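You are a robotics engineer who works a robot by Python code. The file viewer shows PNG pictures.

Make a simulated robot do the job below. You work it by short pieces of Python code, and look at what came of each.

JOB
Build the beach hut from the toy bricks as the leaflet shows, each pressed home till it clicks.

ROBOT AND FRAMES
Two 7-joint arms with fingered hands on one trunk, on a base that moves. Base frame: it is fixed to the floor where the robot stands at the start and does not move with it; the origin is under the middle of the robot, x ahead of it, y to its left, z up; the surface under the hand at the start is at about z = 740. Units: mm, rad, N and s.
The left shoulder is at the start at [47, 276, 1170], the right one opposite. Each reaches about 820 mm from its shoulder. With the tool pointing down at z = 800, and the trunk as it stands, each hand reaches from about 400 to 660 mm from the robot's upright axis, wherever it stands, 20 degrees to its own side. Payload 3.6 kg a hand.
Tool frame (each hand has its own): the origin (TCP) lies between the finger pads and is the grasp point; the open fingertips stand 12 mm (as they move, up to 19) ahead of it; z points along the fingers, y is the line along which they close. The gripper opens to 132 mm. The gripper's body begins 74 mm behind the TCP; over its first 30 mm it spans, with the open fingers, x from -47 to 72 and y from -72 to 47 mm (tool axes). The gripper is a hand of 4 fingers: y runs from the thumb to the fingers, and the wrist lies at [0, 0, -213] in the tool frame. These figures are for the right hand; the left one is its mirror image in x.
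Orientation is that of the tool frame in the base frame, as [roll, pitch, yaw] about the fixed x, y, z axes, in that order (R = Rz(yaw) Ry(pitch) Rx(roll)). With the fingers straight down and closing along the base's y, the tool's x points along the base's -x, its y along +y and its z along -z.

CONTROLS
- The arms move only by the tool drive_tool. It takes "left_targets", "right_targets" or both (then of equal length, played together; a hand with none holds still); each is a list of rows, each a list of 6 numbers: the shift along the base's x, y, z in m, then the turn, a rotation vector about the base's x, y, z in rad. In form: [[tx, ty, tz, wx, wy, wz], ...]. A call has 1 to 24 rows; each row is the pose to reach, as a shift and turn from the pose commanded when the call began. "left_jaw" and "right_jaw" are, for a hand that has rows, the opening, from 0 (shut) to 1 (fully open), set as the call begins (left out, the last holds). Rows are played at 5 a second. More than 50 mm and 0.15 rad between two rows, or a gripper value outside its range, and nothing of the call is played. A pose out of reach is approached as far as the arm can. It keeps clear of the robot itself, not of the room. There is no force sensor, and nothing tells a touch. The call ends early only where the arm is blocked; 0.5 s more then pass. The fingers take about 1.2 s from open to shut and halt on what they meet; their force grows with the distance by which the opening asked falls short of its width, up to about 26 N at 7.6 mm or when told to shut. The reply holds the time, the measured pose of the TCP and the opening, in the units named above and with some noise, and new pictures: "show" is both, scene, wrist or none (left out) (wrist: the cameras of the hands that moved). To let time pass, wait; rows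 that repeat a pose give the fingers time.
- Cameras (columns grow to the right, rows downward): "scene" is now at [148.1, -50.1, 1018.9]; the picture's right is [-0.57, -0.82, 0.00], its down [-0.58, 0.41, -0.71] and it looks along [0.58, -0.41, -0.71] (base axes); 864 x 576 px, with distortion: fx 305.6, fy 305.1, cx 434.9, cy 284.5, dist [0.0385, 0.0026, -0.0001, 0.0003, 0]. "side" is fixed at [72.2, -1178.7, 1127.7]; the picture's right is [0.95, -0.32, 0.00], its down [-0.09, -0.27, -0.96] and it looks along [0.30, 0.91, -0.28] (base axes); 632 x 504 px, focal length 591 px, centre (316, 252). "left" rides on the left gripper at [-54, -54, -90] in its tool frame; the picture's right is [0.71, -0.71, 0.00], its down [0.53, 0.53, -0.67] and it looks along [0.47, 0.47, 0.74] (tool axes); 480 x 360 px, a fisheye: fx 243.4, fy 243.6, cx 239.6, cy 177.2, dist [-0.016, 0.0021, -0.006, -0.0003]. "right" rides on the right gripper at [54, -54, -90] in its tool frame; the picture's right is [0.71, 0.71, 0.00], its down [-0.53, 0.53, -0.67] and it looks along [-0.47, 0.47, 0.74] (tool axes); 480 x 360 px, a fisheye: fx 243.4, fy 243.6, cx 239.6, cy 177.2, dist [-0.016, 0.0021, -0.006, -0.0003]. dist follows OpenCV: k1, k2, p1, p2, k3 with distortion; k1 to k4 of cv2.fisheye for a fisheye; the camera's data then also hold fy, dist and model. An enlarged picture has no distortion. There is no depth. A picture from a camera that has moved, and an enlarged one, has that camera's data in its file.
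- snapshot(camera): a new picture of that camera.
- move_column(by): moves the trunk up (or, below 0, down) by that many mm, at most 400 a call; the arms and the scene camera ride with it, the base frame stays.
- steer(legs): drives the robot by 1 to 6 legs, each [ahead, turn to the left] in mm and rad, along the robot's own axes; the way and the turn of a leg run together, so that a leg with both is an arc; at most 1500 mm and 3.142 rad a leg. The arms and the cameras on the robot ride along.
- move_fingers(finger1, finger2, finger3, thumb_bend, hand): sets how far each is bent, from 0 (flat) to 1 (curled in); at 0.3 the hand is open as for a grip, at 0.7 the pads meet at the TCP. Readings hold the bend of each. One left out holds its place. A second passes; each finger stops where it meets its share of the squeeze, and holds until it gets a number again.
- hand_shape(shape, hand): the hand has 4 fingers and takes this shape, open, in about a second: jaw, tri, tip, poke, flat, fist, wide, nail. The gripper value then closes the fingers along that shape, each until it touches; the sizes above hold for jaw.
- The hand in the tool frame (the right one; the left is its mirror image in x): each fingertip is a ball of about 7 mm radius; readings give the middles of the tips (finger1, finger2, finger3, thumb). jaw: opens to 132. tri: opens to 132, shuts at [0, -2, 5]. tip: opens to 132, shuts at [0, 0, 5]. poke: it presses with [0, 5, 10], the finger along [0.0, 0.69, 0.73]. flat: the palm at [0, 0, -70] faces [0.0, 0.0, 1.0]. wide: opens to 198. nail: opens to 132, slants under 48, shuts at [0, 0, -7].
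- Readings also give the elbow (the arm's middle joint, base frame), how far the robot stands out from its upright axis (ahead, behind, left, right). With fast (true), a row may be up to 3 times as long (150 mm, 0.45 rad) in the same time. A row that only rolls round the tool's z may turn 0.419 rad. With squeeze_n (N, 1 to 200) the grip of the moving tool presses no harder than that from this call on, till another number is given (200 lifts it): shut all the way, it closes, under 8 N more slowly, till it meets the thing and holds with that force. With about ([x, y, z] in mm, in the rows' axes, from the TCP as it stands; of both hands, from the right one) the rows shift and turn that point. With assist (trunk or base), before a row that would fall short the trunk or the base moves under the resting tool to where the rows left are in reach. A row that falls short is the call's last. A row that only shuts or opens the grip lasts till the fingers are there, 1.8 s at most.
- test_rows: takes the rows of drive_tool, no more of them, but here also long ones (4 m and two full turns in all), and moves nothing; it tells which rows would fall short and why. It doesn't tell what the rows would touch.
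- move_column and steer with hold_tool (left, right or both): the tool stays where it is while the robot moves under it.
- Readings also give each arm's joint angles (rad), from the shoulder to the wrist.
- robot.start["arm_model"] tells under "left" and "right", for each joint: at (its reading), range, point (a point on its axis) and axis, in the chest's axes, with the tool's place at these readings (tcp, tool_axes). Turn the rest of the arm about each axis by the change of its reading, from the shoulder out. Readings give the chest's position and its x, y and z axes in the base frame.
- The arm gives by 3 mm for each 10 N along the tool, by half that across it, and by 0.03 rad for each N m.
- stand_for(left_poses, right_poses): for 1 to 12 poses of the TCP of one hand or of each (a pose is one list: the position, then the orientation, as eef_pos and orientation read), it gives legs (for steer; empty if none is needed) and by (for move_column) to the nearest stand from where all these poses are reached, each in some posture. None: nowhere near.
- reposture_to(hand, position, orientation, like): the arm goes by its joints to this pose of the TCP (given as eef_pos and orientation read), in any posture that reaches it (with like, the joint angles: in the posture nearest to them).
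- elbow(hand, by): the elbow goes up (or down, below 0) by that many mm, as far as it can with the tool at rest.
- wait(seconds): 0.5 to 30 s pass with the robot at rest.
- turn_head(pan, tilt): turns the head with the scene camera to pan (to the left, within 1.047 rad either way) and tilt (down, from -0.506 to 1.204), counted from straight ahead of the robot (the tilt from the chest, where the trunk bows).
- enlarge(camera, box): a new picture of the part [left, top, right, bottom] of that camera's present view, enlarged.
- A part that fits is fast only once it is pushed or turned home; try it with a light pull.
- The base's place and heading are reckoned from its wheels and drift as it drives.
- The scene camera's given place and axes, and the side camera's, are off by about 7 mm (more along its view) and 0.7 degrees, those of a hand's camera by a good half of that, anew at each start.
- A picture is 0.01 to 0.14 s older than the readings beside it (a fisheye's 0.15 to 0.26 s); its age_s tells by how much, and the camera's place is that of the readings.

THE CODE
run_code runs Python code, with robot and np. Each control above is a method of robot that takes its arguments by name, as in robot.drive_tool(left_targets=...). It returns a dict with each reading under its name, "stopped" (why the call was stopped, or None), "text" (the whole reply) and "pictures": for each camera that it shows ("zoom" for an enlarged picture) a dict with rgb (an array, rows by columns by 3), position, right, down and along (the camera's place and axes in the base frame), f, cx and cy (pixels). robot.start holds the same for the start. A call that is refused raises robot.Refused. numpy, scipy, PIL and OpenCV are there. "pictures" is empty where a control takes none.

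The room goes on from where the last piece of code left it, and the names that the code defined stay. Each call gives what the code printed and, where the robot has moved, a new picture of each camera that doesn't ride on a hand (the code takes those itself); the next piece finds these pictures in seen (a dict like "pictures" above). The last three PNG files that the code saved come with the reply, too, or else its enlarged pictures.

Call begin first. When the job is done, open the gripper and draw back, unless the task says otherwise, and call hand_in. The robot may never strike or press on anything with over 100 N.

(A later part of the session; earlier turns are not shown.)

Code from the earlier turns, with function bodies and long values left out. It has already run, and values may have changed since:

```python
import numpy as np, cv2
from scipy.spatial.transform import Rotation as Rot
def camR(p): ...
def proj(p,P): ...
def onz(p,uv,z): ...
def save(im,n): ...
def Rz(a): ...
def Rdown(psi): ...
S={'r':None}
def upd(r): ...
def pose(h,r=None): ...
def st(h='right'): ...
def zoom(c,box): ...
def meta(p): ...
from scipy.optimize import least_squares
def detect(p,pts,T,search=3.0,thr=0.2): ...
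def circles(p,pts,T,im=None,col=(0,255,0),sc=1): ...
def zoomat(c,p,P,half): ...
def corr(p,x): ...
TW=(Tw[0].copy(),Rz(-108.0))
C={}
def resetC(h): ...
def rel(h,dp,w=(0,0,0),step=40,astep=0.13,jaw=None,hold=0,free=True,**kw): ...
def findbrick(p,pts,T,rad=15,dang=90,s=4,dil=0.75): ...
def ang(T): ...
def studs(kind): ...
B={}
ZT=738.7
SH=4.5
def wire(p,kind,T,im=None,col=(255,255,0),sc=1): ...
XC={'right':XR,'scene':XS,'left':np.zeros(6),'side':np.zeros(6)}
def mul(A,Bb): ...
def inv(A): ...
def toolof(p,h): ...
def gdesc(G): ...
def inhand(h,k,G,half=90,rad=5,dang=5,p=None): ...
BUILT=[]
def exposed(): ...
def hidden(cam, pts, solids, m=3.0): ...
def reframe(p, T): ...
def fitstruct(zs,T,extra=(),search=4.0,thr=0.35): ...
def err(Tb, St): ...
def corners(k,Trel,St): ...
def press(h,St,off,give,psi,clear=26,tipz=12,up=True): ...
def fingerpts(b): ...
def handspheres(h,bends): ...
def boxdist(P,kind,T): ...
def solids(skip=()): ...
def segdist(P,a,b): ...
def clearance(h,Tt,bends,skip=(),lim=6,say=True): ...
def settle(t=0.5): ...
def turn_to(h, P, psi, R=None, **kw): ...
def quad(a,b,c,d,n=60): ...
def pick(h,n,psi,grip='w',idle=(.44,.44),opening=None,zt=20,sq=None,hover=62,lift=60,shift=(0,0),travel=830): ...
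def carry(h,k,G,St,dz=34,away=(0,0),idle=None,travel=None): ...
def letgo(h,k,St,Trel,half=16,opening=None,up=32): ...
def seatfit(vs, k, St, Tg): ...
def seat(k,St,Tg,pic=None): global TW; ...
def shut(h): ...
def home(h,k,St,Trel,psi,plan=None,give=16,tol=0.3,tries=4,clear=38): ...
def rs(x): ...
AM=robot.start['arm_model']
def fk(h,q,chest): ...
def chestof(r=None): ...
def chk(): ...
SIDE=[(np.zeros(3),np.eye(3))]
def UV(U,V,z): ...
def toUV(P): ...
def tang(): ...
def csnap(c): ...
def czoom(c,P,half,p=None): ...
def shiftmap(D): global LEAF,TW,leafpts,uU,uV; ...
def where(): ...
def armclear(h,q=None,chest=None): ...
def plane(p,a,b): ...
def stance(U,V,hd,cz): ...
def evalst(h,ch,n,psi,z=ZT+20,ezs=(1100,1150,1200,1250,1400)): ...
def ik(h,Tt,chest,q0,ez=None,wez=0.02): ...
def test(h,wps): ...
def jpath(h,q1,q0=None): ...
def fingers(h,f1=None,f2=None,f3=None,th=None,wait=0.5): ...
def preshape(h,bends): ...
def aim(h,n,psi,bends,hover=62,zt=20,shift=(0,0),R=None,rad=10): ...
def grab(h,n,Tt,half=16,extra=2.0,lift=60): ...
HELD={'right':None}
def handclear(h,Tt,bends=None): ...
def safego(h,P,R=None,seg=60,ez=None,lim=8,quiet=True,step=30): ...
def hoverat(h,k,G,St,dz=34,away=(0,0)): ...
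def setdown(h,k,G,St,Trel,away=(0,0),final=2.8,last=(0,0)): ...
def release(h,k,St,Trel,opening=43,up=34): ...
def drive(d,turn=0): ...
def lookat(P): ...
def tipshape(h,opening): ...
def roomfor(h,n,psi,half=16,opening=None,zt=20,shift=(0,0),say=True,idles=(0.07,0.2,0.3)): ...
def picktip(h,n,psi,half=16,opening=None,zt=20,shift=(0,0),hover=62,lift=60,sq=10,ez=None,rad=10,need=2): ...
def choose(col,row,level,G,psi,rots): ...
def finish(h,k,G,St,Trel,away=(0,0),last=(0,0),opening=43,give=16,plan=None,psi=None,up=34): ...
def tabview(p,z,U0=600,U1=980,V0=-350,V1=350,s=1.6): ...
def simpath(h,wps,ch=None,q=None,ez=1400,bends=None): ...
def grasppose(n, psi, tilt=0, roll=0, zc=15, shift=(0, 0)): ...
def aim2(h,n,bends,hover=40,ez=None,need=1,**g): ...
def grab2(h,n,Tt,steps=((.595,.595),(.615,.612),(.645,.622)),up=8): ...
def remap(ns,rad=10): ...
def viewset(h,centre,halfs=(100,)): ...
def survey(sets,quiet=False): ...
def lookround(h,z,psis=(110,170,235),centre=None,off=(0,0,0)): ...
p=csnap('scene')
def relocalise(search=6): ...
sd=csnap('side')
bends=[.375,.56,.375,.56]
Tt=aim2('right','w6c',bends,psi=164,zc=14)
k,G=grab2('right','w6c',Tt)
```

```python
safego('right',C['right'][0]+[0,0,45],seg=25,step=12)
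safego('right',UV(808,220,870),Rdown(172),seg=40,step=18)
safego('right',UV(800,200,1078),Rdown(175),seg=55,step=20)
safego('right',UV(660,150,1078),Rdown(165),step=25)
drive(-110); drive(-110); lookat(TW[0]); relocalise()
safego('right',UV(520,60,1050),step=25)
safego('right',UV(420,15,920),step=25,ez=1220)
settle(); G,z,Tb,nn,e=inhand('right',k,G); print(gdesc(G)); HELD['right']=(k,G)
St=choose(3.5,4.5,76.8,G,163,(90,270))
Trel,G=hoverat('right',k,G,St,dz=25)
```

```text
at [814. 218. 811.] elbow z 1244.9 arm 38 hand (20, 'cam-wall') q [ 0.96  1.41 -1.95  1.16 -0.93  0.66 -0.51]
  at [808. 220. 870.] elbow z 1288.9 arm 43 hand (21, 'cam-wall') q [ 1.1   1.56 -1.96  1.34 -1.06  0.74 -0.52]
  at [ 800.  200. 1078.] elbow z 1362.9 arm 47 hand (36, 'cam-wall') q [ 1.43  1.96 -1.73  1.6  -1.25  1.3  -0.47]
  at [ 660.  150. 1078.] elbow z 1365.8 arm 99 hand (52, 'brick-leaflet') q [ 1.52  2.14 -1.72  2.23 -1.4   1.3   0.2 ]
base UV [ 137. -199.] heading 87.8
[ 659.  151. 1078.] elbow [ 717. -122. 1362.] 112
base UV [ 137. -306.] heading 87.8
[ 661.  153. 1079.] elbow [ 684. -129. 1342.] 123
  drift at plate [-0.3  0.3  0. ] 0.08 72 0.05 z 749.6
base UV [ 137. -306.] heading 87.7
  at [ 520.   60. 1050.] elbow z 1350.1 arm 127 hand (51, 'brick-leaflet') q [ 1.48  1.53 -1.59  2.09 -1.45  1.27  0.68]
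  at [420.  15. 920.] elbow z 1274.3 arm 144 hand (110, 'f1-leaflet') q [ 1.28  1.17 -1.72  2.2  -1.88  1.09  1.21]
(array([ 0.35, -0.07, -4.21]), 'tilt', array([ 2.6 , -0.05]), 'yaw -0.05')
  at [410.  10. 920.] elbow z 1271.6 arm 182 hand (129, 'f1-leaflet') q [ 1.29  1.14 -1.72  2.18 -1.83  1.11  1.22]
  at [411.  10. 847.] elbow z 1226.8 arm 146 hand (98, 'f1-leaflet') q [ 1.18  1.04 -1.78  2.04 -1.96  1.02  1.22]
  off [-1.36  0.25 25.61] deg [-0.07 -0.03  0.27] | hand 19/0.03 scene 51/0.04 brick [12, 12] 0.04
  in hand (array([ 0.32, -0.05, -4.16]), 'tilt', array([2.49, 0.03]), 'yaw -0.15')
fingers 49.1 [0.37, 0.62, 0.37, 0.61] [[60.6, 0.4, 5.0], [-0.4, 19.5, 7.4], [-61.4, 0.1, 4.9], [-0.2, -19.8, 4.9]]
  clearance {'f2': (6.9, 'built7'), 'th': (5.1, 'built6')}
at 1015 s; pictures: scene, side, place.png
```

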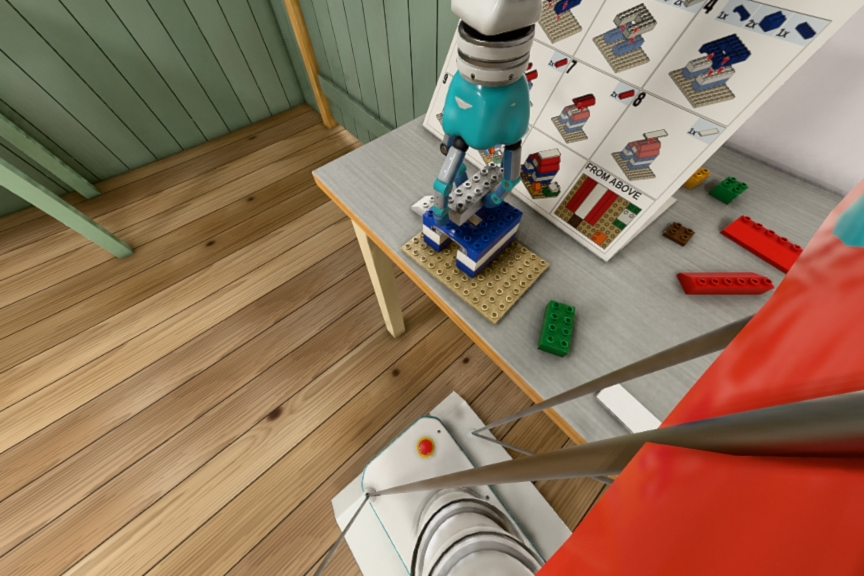

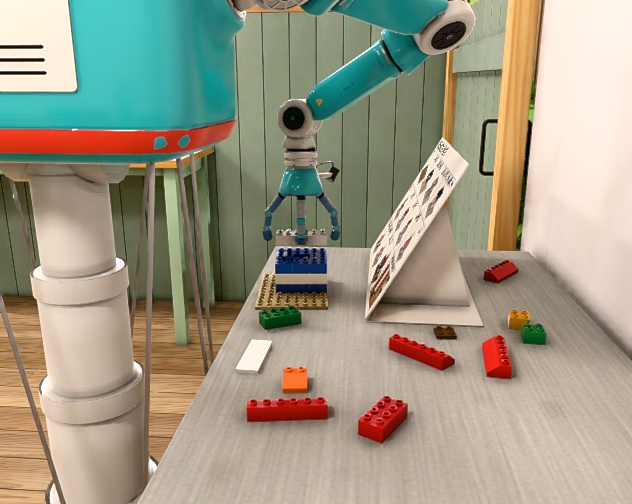

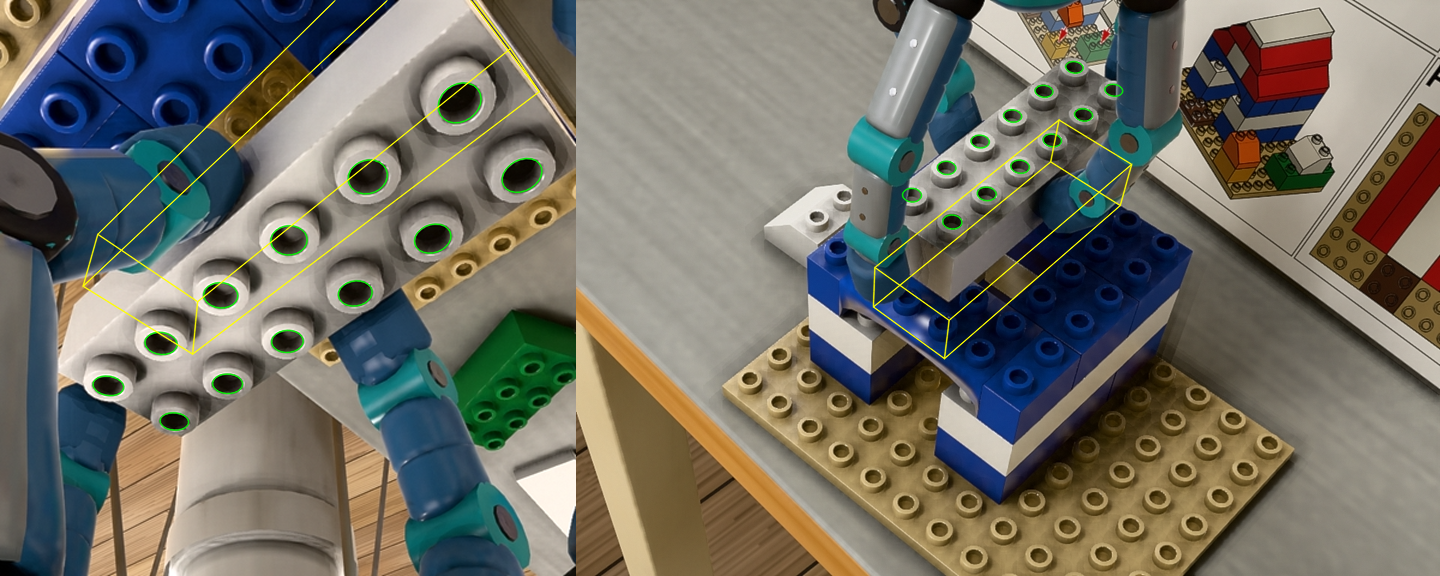

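```python
import inspect
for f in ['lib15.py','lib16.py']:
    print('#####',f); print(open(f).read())
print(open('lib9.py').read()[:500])
print(k,gdesc(G),St,Trel)
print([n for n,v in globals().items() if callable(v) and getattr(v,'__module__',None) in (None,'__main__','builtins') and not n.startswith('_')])
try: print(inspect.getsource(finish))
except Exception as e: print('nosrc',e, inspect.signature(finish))
```

```text
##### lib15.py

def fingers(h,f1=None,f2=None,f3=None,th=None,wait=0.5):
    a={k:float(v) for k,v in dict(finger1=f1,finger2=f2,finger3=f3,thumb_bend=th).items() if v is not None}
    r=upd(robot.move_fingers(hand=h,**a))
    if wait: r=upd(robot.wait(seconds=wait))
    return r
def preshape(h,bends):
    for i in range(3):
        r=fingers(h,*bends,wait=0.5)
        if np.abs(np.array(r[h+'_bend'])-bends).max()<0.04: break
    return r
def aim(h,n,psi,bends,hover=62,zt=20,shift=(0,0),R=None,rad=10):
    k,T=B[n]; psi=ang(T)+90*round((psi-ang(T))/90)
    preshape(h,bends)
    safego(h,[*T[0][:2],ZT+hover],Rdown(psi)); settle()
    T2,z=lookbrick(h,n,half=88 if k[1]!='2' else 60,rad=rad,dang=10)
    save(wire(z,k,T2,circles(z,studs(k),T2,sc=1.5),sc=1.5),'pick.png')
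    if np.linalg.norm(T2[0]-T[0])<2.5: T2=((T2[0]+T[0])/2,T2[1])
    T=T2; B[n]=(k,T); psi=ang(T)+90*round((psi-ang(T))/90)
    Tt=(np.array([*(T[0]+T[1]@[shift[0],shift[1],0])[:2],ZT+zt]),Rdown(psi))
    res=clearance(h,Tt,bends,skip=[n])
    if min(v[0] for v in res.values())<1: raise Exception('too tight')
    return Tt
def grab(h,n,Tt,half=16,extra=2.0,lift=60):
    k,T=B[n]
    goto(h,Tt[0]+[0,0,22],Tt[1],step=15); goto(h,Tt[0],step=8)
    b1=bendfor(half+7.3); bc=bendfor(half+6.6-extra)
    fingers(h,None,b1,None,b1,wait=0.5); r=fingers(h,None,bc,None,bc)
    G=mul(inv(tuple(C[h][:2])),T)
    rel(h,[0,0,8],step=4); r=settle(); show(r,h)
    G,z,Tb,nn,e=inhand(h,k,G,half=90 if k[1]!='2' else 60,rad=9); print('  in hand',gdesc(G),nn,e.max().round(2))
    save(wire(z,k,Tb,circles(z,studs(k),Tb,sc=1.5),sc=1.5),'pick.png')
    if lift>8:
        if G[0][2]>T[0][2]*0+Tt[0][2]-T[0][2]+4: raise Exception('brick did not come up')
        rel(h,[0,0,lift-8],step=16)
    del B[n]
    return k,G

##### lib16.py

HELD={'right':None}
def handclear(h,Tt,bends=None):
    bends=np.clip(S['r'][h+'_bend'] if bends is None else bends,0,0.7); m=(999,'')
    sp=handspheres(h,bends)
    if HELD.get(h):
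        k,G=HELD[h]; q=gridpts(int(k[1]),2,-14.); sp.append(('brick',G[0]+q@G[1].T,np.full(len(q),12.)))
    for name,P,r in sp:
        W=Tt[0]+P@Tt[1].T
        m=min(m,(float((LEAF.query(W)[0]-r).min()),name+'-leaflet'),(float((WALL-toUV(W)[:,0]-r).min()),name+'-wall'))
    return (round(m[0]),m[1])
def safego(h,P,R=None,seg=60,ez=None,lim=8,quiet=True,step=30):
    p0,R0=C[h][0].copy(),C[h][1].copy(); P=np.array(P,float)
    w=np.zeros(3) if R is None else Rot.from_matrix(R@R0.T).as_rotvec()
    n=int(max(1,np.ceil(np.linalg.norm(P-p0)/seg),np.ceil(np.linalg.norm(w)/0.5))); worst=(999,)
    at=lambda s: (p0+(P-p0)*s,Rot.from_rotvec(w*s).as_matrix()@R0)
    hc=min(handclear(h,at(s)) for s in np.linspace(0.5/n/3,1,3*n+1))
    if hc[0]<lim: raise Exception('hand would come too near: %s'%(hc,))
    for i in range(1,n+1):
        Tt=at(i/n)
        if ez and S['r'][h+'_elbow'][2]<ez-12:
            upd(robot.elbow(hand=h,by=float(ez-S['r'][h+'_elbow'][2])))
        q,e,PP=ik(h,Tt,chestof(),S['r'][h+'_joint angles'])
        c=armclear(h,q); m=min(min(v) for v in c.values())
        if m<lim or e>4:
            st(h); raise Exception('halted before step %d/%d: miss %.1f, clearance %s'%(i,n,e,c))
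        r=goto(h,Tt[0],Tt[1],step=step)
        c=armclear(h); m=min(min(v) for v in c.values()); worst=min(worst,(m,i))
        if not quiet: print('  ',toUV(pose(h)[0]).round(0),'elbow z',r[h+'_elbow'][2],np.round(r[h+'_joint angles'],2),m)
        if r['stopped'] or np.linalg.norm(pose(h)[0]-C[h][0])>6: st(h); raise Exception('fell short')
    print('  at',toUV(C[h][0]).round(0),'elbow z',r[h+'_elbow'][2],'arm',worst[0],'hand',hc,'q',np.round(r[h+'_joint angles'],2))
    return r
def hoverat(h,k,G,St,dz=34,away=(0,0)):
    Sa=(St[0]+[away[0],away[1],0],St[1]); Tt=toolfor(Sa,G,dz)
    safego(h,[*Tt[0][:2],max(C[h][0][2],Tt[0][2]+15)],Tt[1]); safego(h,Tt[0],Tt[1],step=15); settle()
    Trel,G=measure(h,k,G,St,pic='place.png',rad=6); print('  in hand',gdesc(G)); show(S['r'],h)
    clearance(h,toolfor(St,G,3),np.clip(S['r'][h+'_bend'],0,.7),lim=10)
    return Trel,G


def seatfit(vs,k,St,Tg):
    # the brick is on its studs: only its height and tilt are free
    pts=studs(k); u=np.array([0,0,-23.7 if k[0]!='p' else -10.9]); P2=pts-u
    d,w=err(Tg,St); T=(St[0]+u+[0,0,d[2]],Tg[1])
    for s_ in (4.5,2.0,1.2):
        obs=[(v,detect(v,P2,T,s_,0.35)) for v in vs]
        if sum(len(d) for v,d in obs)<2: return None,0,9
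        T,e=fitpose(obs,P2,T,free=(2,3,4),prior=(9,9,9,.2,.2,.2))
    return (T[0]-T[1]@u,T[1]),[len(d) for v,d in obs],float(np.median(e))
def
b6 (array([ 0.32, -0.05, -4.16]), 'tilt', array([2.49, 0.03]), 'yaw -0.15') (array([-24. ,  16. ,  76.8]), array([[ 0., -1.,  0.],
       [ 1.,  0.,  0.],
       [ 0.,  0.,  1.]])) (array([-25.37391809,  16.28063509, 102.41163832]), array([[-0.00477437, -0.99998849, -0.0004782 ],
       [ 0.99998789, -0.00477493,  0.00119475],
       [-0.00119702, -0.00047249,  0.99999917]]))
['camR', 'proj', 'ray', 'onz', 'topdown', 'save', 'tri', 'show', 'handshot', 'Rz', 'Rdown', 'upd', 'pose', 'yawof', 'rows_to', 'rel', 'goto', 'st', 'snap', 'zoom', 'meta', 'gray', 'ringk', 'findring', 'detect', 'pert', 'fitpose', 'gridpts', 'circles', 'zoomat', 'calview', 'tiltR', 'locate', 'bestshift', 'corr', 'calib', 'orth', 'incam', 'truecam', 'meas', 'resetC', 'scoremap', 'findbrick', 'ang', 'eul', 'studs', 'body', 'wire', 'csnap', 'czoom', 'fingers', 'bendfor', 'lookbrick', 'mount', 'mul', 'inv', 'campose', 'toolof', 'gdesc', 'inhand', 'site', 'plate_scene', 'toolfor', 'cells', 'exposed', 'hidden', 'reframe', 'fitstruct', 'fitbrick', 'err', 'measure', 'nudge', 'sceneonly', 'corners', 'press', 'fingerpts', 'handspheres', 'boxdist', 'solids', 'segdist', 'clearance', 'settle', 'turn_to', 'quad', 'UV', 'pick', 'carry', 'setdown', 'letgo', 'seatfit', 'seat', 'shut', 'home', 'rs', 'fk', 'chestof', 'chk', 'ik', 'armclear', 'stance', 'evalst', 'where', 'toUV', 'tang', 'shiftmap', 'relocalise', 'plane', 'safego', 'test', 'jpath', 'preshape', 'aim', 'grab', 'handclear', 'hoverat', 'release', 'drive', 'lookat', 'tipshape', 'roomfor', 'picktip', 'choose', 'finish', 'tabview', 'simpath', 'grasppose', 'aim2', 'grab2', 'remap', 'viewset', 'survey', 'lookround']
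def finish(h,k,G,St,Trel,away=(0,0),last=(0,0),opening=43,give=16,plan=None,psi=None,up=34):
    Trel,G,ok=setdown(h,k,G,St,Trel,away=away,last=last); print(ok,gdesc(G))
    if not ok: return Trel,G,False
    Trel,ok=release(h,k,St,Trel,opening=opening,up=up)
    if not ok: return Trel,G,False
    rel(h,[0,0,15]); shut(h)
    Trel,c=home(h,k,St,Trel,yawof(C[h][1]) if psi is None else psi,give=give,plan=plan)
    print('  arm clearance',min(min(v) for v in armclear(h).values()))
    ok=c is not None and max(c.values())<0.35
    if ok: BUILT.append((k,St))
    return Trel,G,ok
at 1015 s; pictures: none, as the robot has not moved
```

```python
print('=====')
Trel,G,ok=finish('right',k,G,St,Trel,give=15.5,psi=164.4,opening=43,plan=[(1,0),(1,26),(1,-26)])
print(ok)
```

```text
=====
  off [ 0.34 -0.52  9.09] deg [-0.07 -0.12 -0.21] | hand 27/0.04 scene 46/0.03 brick [12, 12] 0.04
  off [ 0.4  -1.17  7.32] deg [-0.08 -0.08 -0.23] | hand 27/0.04 scene 46/0.03 brick [12, 12] 0.05
  off [ 0.03 -0.04  3.59] deg [0.04 0.36 0.04] | hand 23/0.05 scene 47/0.04 brick [12, 12] 0.03
True (array([ 0.34,  0.13, -4.84]), 'tilt', array([ 2.52, -0.18]), 'yaw 0.14')
  off [ 0.02 -0.04  3.57] deg [0.05 0.35 0.02] | hand 56/0.03 scene 53/0.04 brick [12, 11] 0.03
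  corners {'RF': 3.49, 'LF': 3.58, 'RB': 3.56, 'LB': 3.65}
  press [1 0] give [-0.2  1.5 15.9] tcp over studs 13.9
  press [ 1 26] give [-0.2 -0.2 14.9] tcp over studs 12.9
  press [  1 -26] give [-1.4 -0.8 16.3] tcp over studs 14.3
  corners {'RF': -0.01, 'LF': -0.07, 'RB': 0.14, 'LB': 0.08} | scene 55 brick [8] 0.04 plate [ 368.5 -163.8] -105.74
  arm clearance 148
True
at 1047 s; pictures: scene, side, place.png, seat.png
```

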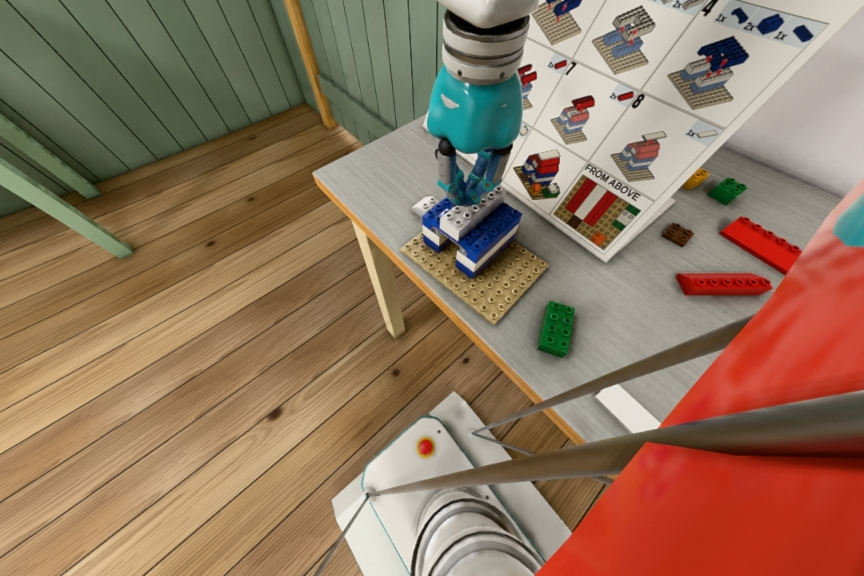

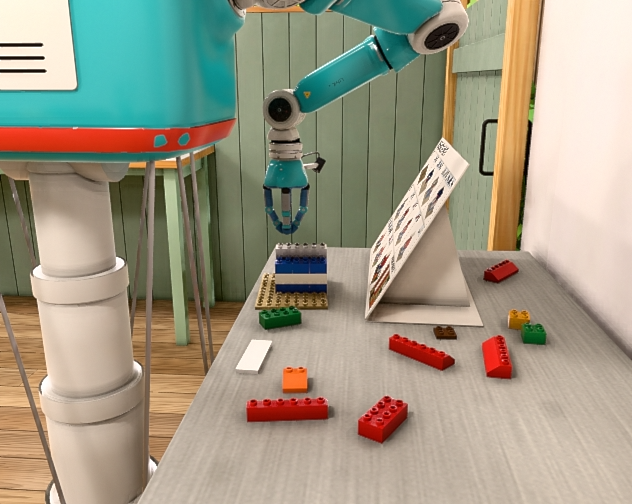

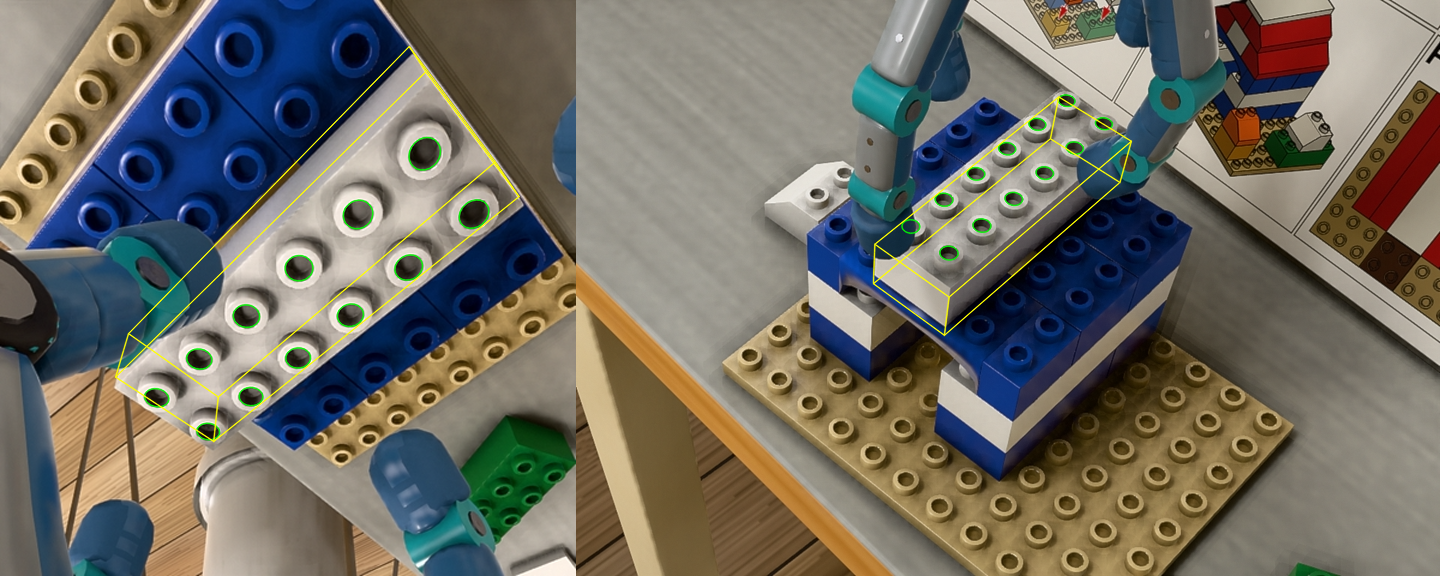

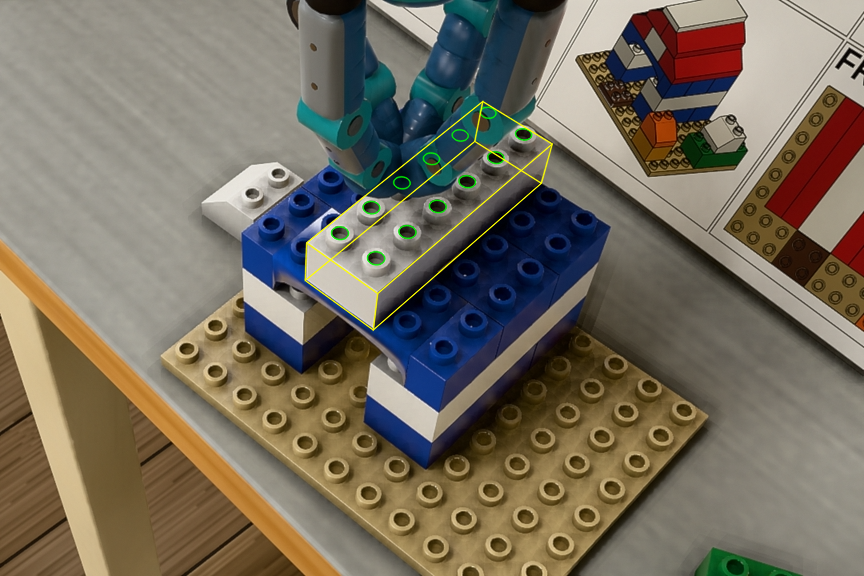

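```python
h='right'
rel(h,[0,0,30])
sets=lookround(h,900,psis=(130,190,245))
dev=survey(sets)
print(toUV(TW[0]).round(1), len(BUILT))
z=zoom('scene',[490,30,700,270]); save(cv2.resize(z['rgb'],None,fx=1.5,fy=1.5),'leaf.png')
```

```text
at [426.  16. 900.] elbow z 1252.3 arm 167 hand (109, 'f1-leaflet') q [ 1.17  1.18 -1.65  2.17 -1.94  1.11  1.79]
  at [410.  31. 900.] elbow z 1267.7 arm 172 hand (107, 'f1-leaflet') q [ 1.28  1.1  -1.76  2.11 -1.9   1.04  0.77]
  at [390.  26. 900.] elbow z 1276.5 arm 188 hand (130, 'f1-leaflet') q [ 1.34  1.02 -1.84  2.1  -1.9   1.   -0.1 ]
  views 3 residual 0.017
  row 7      .  0.04  0.12  0.18  0.25     .  0.12     .     .     .     .
  row 6      .  0.12  0.09  0.16  0.16     .  0.06     .     .     .     .
  row 5      .  0.16  0.04  0.17  0.15     .  0.09     .     .     .     .
  row 4      .  0.22  0.14  0.15  0.20     .  0.08     .     .     .     .
  row 3      .  0.17  0.14  0.12  0.17     .  0.08     .     .     .     .
  row 2      .  0.19  0.09  0.12  0.15     .  0.03     .     .     .     .
  row 1      .     .     .     .     .     .     .     .     .     .     .
  row 0      .     .     .     .     .     .     .     .     .     .     .
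[397.  -15.1 749.5] 11
at 1058 s; pictures: scene, side, leaf.png
```

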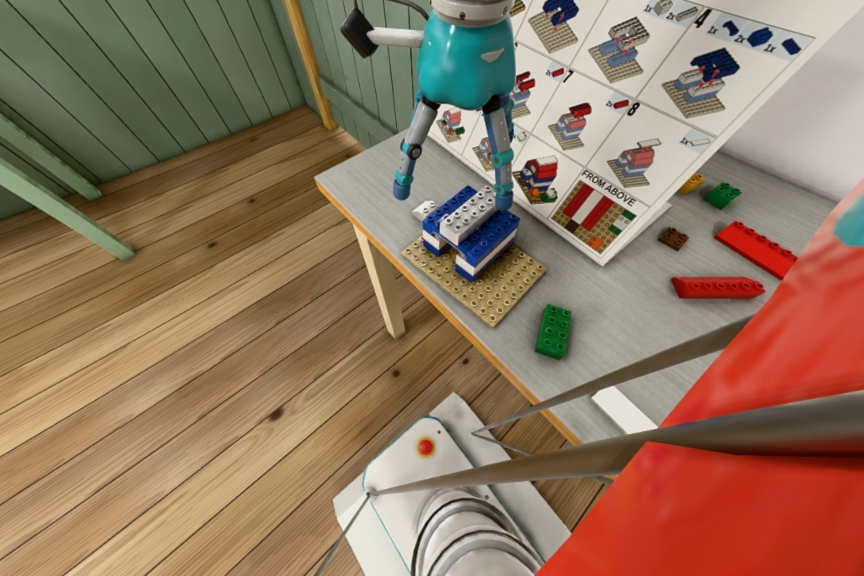

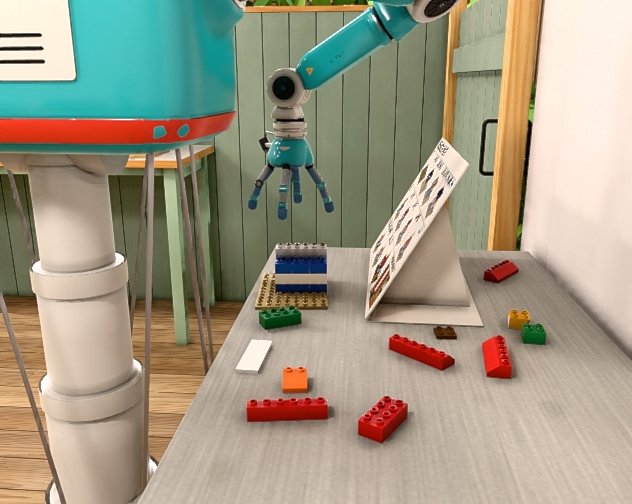

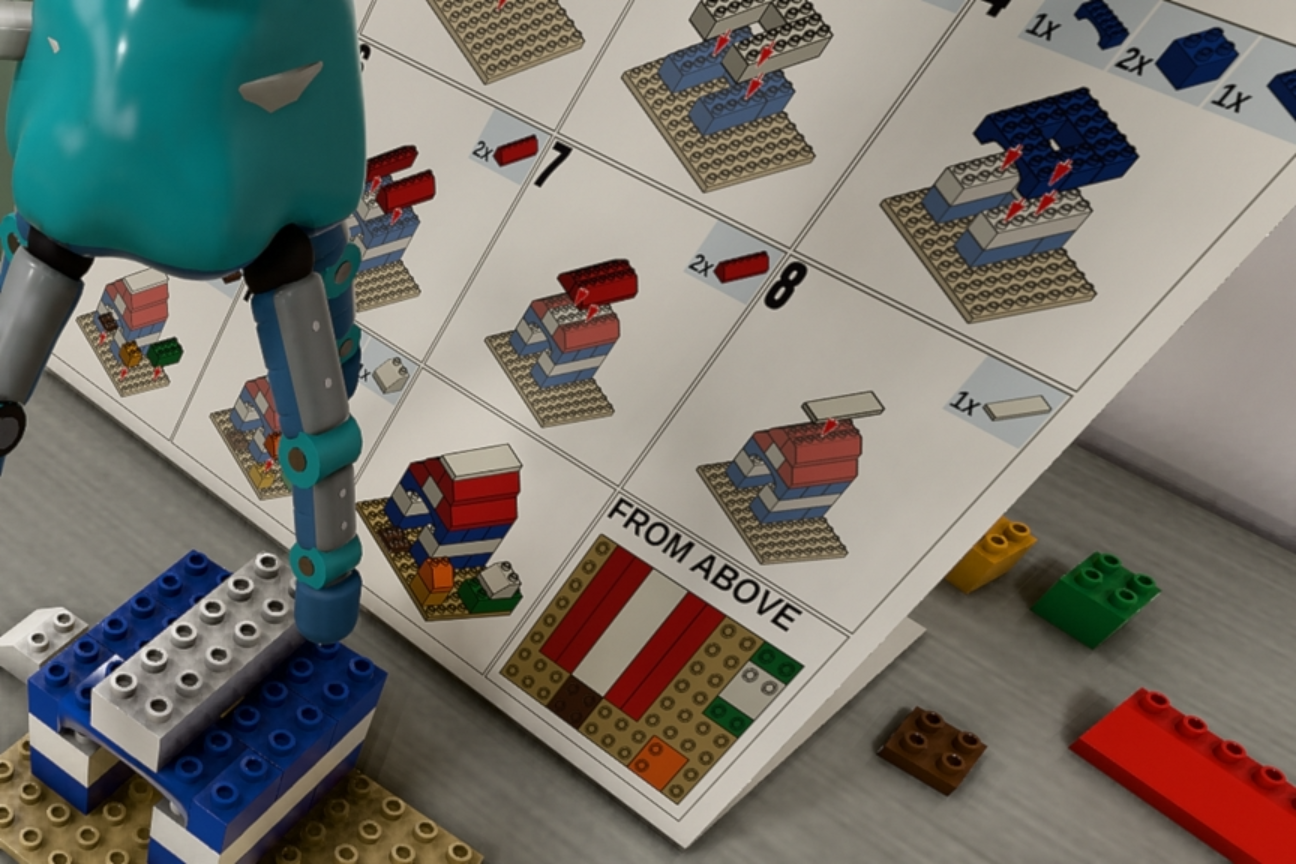

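```python
src=r'''
LIP=[7.5]; INSET=[0.12]
def body(kind):
    L=int(kind[1])*8-0.1; W=15.9; H=6.4 if kind[0] in 'pt' else 19.2; t=-SH; b=t-H
    if kind[0]=='s': prof=[(-W,b),(W,b),(W,t),(0,t),(-W,b+LIP[0])]
    else: prof=[(-W,b),(W,b),(W,t),(-W,t)]
    n=len(prof); V=np.array([[sx*L,y,z] for sx in(-1,1) for y,z in prof])
    E=[(i+k*n,(i+1)%n+k*n) for i in range(n) for k in(0,1)]+[(i,i+n) for i in range(n)]
    return V,E
def edges(kind):
    V,_=body(kind); n=len(V)//2; N=[]
    for i in range(n):
        d=V[(i+1)%n]-V[i]; N.append(np.array([0,d[2],-d[1]])/np.linalg.norm(d))
    o=[(V[i],V[i+n],N[i-1],N[i]) for i in range(n)]
    for k_,sx in((0,-1),(1,1)): o+=[(V[i+k_*n],V[(i+1)%n+k_*n],N[i],np.array([sx,0,0.])) for i in range(n)]
    return o
def addsph(z,h='right'):
    Tt=pose(h) if z.get('cam')!=h else toolof(z,h)
    sp=handspheres(h,np.clip(S['r'][h+'_bend'],0,.7))[:5]
    P=np.concatenate([s[1] for s in sp]); r=np.concatenate([s[2] for s in sp])
    z['sph']=((Tt[0]+P@Tt[1].T-z['position'])@camR(z).T,r); return z
def czoom(c,P,half,p=None):
    p=p or csnap(c); z=corr(zoomat(c,p,P,half),XC[c]); z['cam']=c
    return addsph(reframe(z,inv(SIDE[0])) if c=='side' else z)
def colimg(p):
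    if 'lc' not in p: p['lc']=cv2.GaussianBlur(np.log(p['rgb'].astype(np.float32)+20),(0,0),0.8)
    return p['lc']
def edgeobs(p,kind,T,search=2.0,others=(),thr=0.10,sp=2.0,only=None):
    cam=T[1].T@(np.array(p['position'])-T[0]); P=[];D=[];I=[]
    for j,(a,b,n1,n2) in enumerate(edges(kind)):
        if only is not None and j not in only: continue
        v=cam-(a+b)/2; v/=np.linalg.norm(v); f1,f2=n1@v,n2@v
        if max(f1,f2)<0.03: continue
        L=np.linalg.norm(b-a); d=(b-a)/L; m=(n1+n2)/np.linalg.norm(n1+n2)
        sil=min(f1,f2)<0
        # an edge beside a face seen nearly edge-on is easily taken for its neighbour
        if not sil and min(f1,f2)<0.2: continue
        for s in np.arange(2.2,L-2.1,sp): P.append(a+d*s-m*INSET[0]*(1-n1@n2)); D.append(d); I.append(j)
    if not P: return None
    P,D,I=np.array(P),np.array(D),np.array(I); ok=np.ones(len(P),bool)
    if kind[0]!='t':
        for s in studs(kind):
            for z_ in (-4,-2,0):
                t=(z_-P[:,2])/(cam[2]-P[:,2]); q=P+t[:,None]*(cam-P); ok&=~((np.hypot(q[:,0]-s[0],q[:,1]-s[1])<6.2)&(t>0))
    W=T[0]+P@T[1].T
    if 'sph' in p:
        c,r=p['sph']; q=(W-p['position'])@camR(p).T; dist=np.linalg.norm(q,axis=1); u=q/dist[:,None]; t=u@c.T
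        miss=np.sqrt(np.maximum((c*c).sum(1)[None]-t*t,0)); ok&=~((miss<r[None]+3.5)&(t<dist[:,None]+4)&(t>0)).any(1)
    if len(others): ok&=~hidden(np.array(p['position']),W,others,0.0)
    uv=proj(p,W); H_,W_=p['rgb'].shape[:2]; ok&=(uv[:,0]>8)&(uv[:,0]<W_-8)&(uv[:,1]>8)&(uv[:,1]<H_-8)
    if ok.sum()<3: return None
    P,D,I,W,uv=P[ok],D[ok],I[ok],W[ok],uv[ok]
    tg=proj(p,W+D@T[1].T)-uv; tl=np.linalg.norm(tg,axis=1); nr=np.stack([-tg[:,1],tg[:,0]],1)/tl[:,None]
    ppm=p['f']/np.linalg.norm(W-p['position'],axis=1); a=np.arange(-search-.4,search+.41,0.1); im=colimg(p); prof=0
    for s in (-0.8,-0.4,0,0.4,0.8):
        g=(uv[:,None]+s*tg[:,None]+a[None,:,None]*(nr*ppm[:,None])[:,None]).astype(np.float32)
        prof=prof+cv2.remap(im,g[...,0],g[...,1],cv2.INTER_LINEAR,borderMode=cv2.BORDER_REPLICATE)/5
    g=np.linalg.norm(prof[:,6:]-prof[:,:-6],axis=2); a=a[3:-3]
    g=cv2.GaussianBlur(g,(0,0),sigmaX=1.0,sigmaY=0.01)
    j=(g*np.exp(-a**2/(2*(1.2*search)**2))).argmax(1); ii=np.arange(len(j)); ok=(j>0)&(j<len(a)-1); j=np.clip(j,1,len(a)-2)
    gm=g[ii,j]; den=g[ii,j-1]-2*gm+g[ii,j+1]; off=a[j]+0.1*np.clip(0.5*(g[ii,j-1]-g[ii,j+1])/np.minimum(den,-1e-9),-1,1); ok&=gm>thr
    return dict(p=p,P=P[ok],uv=(uv+nr*(off*ppm)[:,None])[ok],n=nr[ok],ppm=ppm[ok],w=np.minimum(gm[ok]/0.5,1),I=I[ok],off=off[ok])
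def eres(o,T): return ((proj(o['p'],T[0]+o['P']@T[1].T)-o['uv'])*o['n']).sum(1)/o['ppm']
def fitedges(zs,k,T,searches=(2.5,1.5,0.8),free=(0,1,2,3,4,5),prior=(30,30,30,.3,.3,.3),others=(),pivot=(0,0,0),we=0.35,T0=None):
    free=list(free); pts=studs(k); pv=np.array(pivot,float); T0=T0 or T
    def at(x):
        R=Rot.from_rotvec(x[3:]).as_matrix()@T0[1]; return (T0[0]+T0[1]@pv+x[:3]-R@pv,R)
    x=np.zeros(6); x[3:]=Rot.from_matrix(T[1]@T0[1].T).as_rotvec(); x[:3]=T[0]+T[1]@pv-T0[0]-T0[1]@pv
    x[[i for i in range(6) if i not in free]]=0; T=at(x)
    for s_ in searches:
        eo=[o for o in (edgeobs(z,k,T,s_,others) for z in zs) if o is not None and len(o['P'])]
        so=[(z,detect(z,pts,T,max(s_,1.2),0.3)) for z in zs] if k[0]!='t' else []
        def res(y):
            x=np.zeros(6); x[free]=y; Tx=at(x); o=[we*e['w']*eres(e,Tx) for e in eo]
            for p,d in so:
                if not d: continue
                P=Tx[0]+pts[[a[0] for a in d]]@Tx[1].T
                o.append(((proj(p,P)-np.array([a[1] for a in d]))*np.linalg.norm(P-p['position'],axis=1)[:,None]/p['f']).ravel())
            return np.concatenate(o+[0.1*x/np.array(prior)])
        s=least_squares(res,x[free],loss='cauchy',f_scale=0.1*s_+0.02,x_scale=np.array([1,1,1,.02,.02,.02])[free]); x[free]=s.x; T=at(x)
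    e=np.abs(np.concatenate([eres(o,T) for o in eo])) if eo else np.array([9.])
    EO[:]=eo
    return T,[len(d) for z,d in so]+[len(o['P']) for o in eo],e
EO=[]
def dots(z,im,sc=1):
    for o in EO:
        if o['p']['rgb'] is z['rgb']:
            for u in o['uv']: cv2.circle(im,tuple((((u+.5)*sc-.5)*16).astype(int)),24,(0,255,255),-1,cv2.LINE_AA,4)
    return im
def eprint(T):
    for o in EO:
        r=eres(o,T); print('   ',o['p'].get('cam'),{int(j):(int((o['I']==j).sum()),round(float(np.median(r[o['I']==j])),2)) for j in np.unique(o['I'])})
'''
open('lib21.py','w').write(src); exec(src)
print('tang',tang()); where(); print(AM['right']['range'])
ims=[]
for n in ('ra',):
    kk,T=B[n]; z=czoom('scene',T[0],58); T2,scv=findbrick(z,studs(kk),T,rad=10,dang=10)
    T2,nn,e=fitedges([z],kk,T2,free=(0,1,5)); print(n,scv,nn,np.median(e),(T2[0]-T[0]).round(2)); eprint(T2)
    ims.append(dots(z,wire(z,kk,T2,circles(z,studs(kk),T2,sc=1.5),sc=1.5),1.5))
save(np.hstack(ims),'e.png')
```

```text
tang -21.055556171737972
base UV [ 137. -306.] heading 87.7
[[-1.15192, 2.96706], [-0.40143, 2.56563], [-2.56563, 2.56563], [0.03491, 2.51327], [-2.86234, 2.86234], [-2.00713, 2.00713], [-3.00197, 3.00197]]
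ra 0.6428923 [6, 217] 0.28076717311916255 [-0.03 -0.07  0.  ]
    scene {1: (46, -0.16), 2: (43, -0.35), 3: (27, 0.12), 4: (46, 0.68), 6: (8, 0.05), 7: (2, 0.07), 8: (8, 0.5), 10: (14, 0.58), 11: (7, -0.27), 12: (6, -0.21), 13: (8, -0.03), 14: (2, 0.6)}
at 1058 s; pictures: e.png
```

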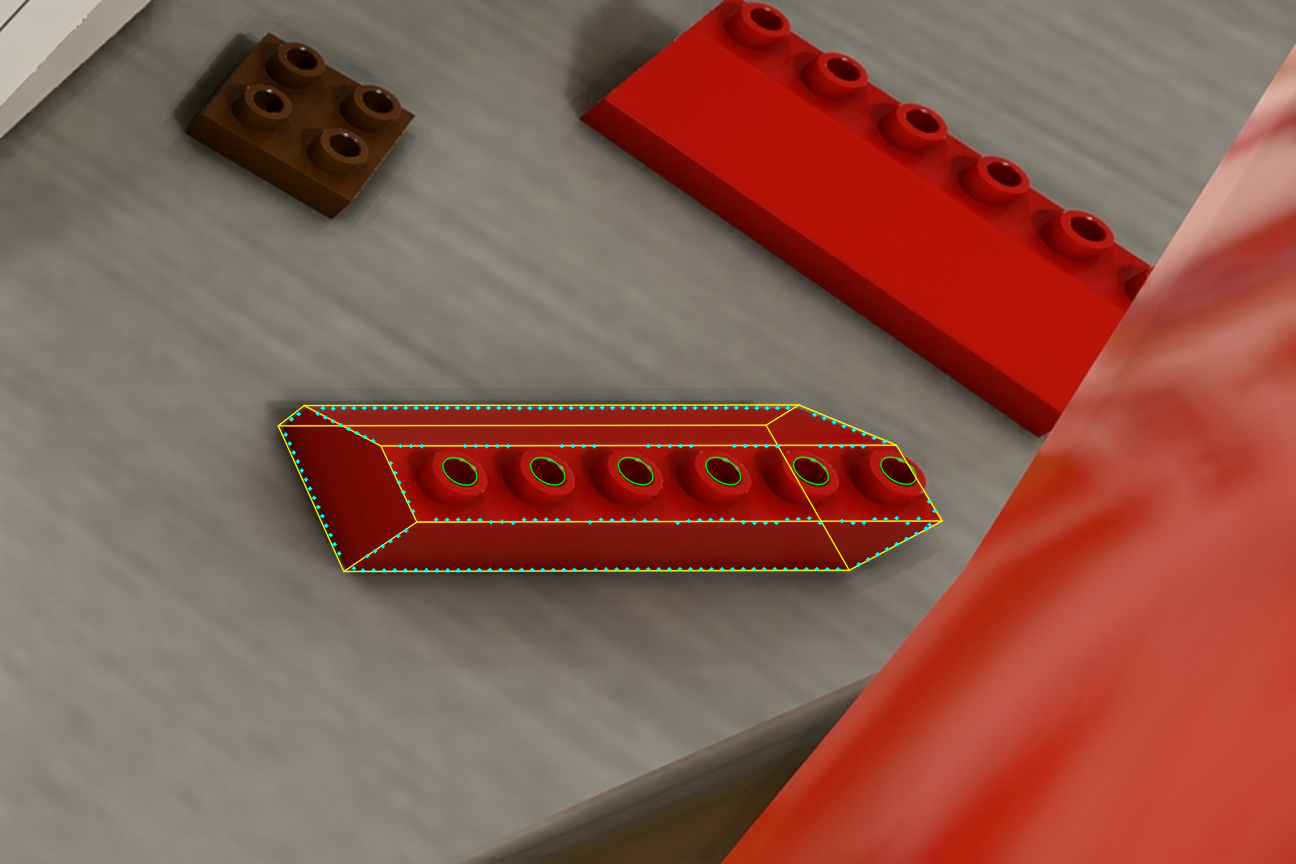

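```python
p=robot.start['pictures']['scene']; save(p['rgb'],'s0.png')
r=S['r']; print({k_:v for k_,v in r.items() if 'stand' in k_ or 'out' in k_ or 'robot' in k_})
print(r['text'][:1500])
def chestat(dV):
    c=chestof(); x,y,hd=S['r']['robot x, y, heading']; return (c[0]+dV*np.array([np.cos(hd),np.sin(hd),0]),c[1])
for dV in (-210,-300,-380):
    print(dV)
    for n,ps in (('rc',279),('ra',229),('rb',174)):
        Tt=grasppose(n,ps+tang(),zc=12); simpath('right',[(Tt[0]+[0,0,140],Tt[1]),Tt],ch=chestat(dV),ez=1250)
```

```text
{'robot x, y, heading': [21.4, -341.9, 1.163], 'stands out': [424.0, 259.0, 616.0, 549.0]}
time_s: 1058.1
left_eef_pos: [-126.9, 79.3, 1123.5]
left_orientation: [-3.141, -0.002, -1.979]
left_width: 132.2
left_shape: jaw
left_bend: [0.3, 0.3, 0.3, 0.3]
left_fingertips: [[-73.3, 0.0, 5.9], [-0.5, 73.0, 4.4], [73.2, -0.3, 4.2], [0.4, -73.0, 5.2]]
left_joint angles: [0.895, 1.265, -0.553, 2.297, -1.449, 1.854, -0.379]
left_elbow: [-402.2, 59.5, 1255.0]
right_eef_pos: [377.2, -122.3, 899.5]
right_orientation: [-3.137, 0.004, 1.135]
right_width: 131.3
right_shape: jaw
right_bend: [0.3, 0.3, 0.3, 0.3]
right_fingertips: [[72.4, 0.6, 6.1], [-0.3, 71.8, 6.2], [-71.9, 0.4, 5.3], [-0.2, -71.6, 5.2]]
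right_joint angles: [1.344, 1.023, -1.843, 2.103, -1.902, 1.002, -0.103]
right_elbow: [569.3, -267.0, 1276.5]
trunk travel left (down, up): [-546.0, 130.0]
robot x, y, heading: [21.4, -341.9, 1.163]
stands out: [424.0, 259.0, 616.0, 549.0]
chest position: [20.0, -340.1, 1269.0]
chest axes: [[0.3952, 0.9186, -0.0053], [-0.9186, 0.3952, 0.0], [0.0021, 0.0048, 1.0]]
head pan, tilt: [-0.689, 1.038]
-210
   [ 444. -435.  896.] miss 85.8 elbow [ 622. -260. 1286.] [ 1.42  1.04 -2.54  2.48 -2.83  0.7   0.42] arm 207 hand (259, 'f1-leaflet')
   [ 444. -435.  756.] miss 27.9 elbow [ 565. -245. 1162.] [ 1.09  0.7  -2.54  2.2  -2.83  0.92  0.61] arm 134 hand (226, 'f1-leaflet')
   [ 617. -266.  896.] miss 0.0 elbow [ 722. -495. 1250.] [-0.01  1.56 -0.55  2.07 -1.88  1.09 -0.31] arm 74 hand (42, 'cam-leaflet')
   [ 617. -266.  756.] miss 0.0 elbow [ 665. -314. 1250.] [ 1.16  1.19 -2.4   1.71 -2.14  0.28  0.3 ] arm 57 hand (2, 'cam-leaflet')
   [ 721. -276.  896.] miss 0.0 elbow [ 721. -528. 1250.] [-0.29  1.54 -0.24  1.78 -1.71  1.07  0.22] arm 77 hand (79, 'palm-leaflet')
   [ 721. -276.  756.] miss 0.0 elbow [ 680. -339. 1248.] [ 1.09  1.27 -2.44  1.43 -0.81  0.18 -0.18] arm 67 hand (43, 'th-leaflet')
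-300
   [ 444. -435.  896.] miss 110.5 elbow [ 547. -307. 1355.] [ 1.73  0.85 -2.54  2.48 -2.77  0.59  0.62] arm 282 hand (259, 'f1-leaflet')
   [ 444. -435.  756.] miss 5.2 elbow [ 568. -323. 1206.] [ 1.23  0.77 -2.54  2.1  -2.83  0.7   0.56] arm 203 hand (226, 'f1-leaflet')
   [ 617. -266.  896.] miss 0.0 elbow [ 707. -502. 1250.] [ 0.62  1.47 -1.11  1.81 -1.74  1.07 -0.38] arm 74 hand (42, 'cam-leaflet')
   [ 617. -266.  756.] miss 0.0 elbow [ 613. -348. 1246.] [ 1.29  0.97 -2.54  1.43 -1.04  0.22 -0.59] arm 57 hand (2, 'cam-leaflet')
   [ 721. -276.  896.] miss 0.0 elbow [ 713. -528. 1250.] [ 0.44  1.51 -0.93  1.53 -1.58  1.06  0.19] arm 77 hand (79, 'palm-leaflet')
   [ 721. -276.  756.] miss 0.3 elbow [ 638. -378. 1227.] [ 1.15  1.05 -2.54  1.13 -0.28  0.37 -0.52] arm 67 hand (43, 'th-leaflet')
-380
   [ 444. -435.  896.] miss 0.0 elbow [ 681. -522. 1250.] [ 0.95  1.34 -1.6   2.35 -2.14  1.11 -0.41] arm 148 hand (259, 'f1-leaflet')
   [ 444. -435.  756.] miss 0.2 elbow [ 548. -386. 1234.] [ 1.34  0.74 -2.54  1.93 -2.63  0.49  0.41] arm 264 hand (226, 'f1-leaflet')
   [ 617. -266.  896.] miss 0.0 elbow [ 675. -511. 1250.] [ 0.96  1.31 -1.41  1.49 -1.58  1.06 -0.5 ] arm 74 hand (42, 'cam-leaflet')
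   [ 617. -266.  756.] miss 0.4 elbow [ 573. -404. 1220.] [ 1.26  0.81 -2.54  1.06 -0.46  0.43 -1.07] arm 57 hand (2, 'cam-leaflet')
   [ 721. -276.  896.] miss 0.0 elbow [ 682. -525. 1250.] [ 0.91  1.35 -1.41  1.2  -1.39  1.04  0.07] arm 77 hand (79, 'palm-leaflet')
   [ 721. -276.  756.] miss 1.9 elbow [ 595. -436. 1177.] [ 1.07  0.84 -2.54  0.66 -0.12  0.66 -0.54] arm 68 hand (43, 'th-leaflet')
at 1058 s; pictures: s0.png
```

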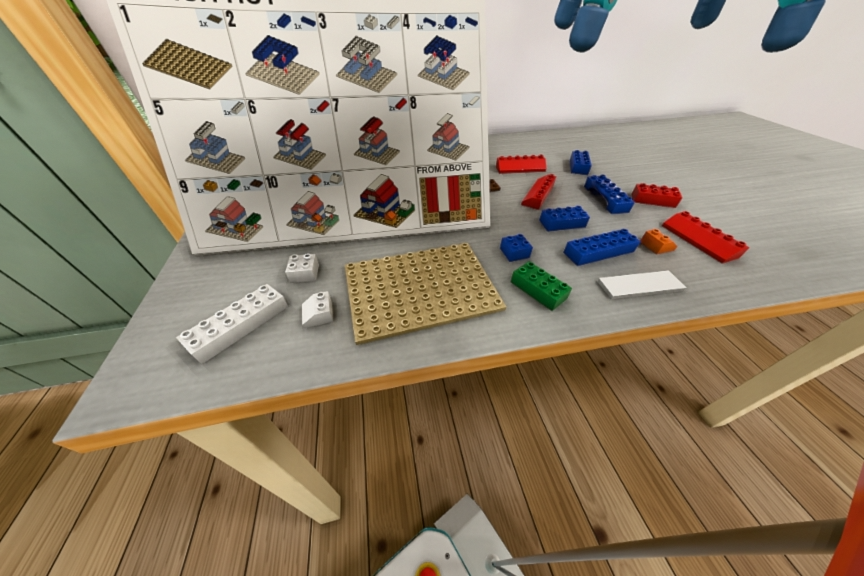

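```python
p=robot.start['pictures']['scene']; print(meta(p))
a=onz(p,[[320,523],[341,517],[712,426],[700,413]],0); e=onz(p,[[53,441],[864,290]],ZT-5)
v=(e[0]-e[1])[:2]; v/=np.linalg.norm(v); u=np.array([v[1],-v[0]])
print(u,[ (round(q[:2]@u),round(q[:2]@v)) for q in np.r_[a,e]])
```

```text
{'position': array([ 148.1,  -50.1, 1018.9]), 'right': array([-0.5742, -0.8187,  0.0004]), 'down': array([-0.5792,  0.4059, -0.707 ]), 'along': array([ 0.5786, -0.4062, -0.7073]), 'f': 305.6, 'cx': 434.9, 'cy': 284.5, 'fy': 305.1, 'dist': array([ 0.0385,  0.0026, -0.0001,  0.0003,  0.    ]), 'model': 'radial', 'age_s': 0.024}
[ 0.91924475 -0.39368653] [(353, 276), (353, 224), (359, -919), (400, -916), (319, 304), (319, -552)]
at 1058 s; pictures: none, as the robot has not moved
```

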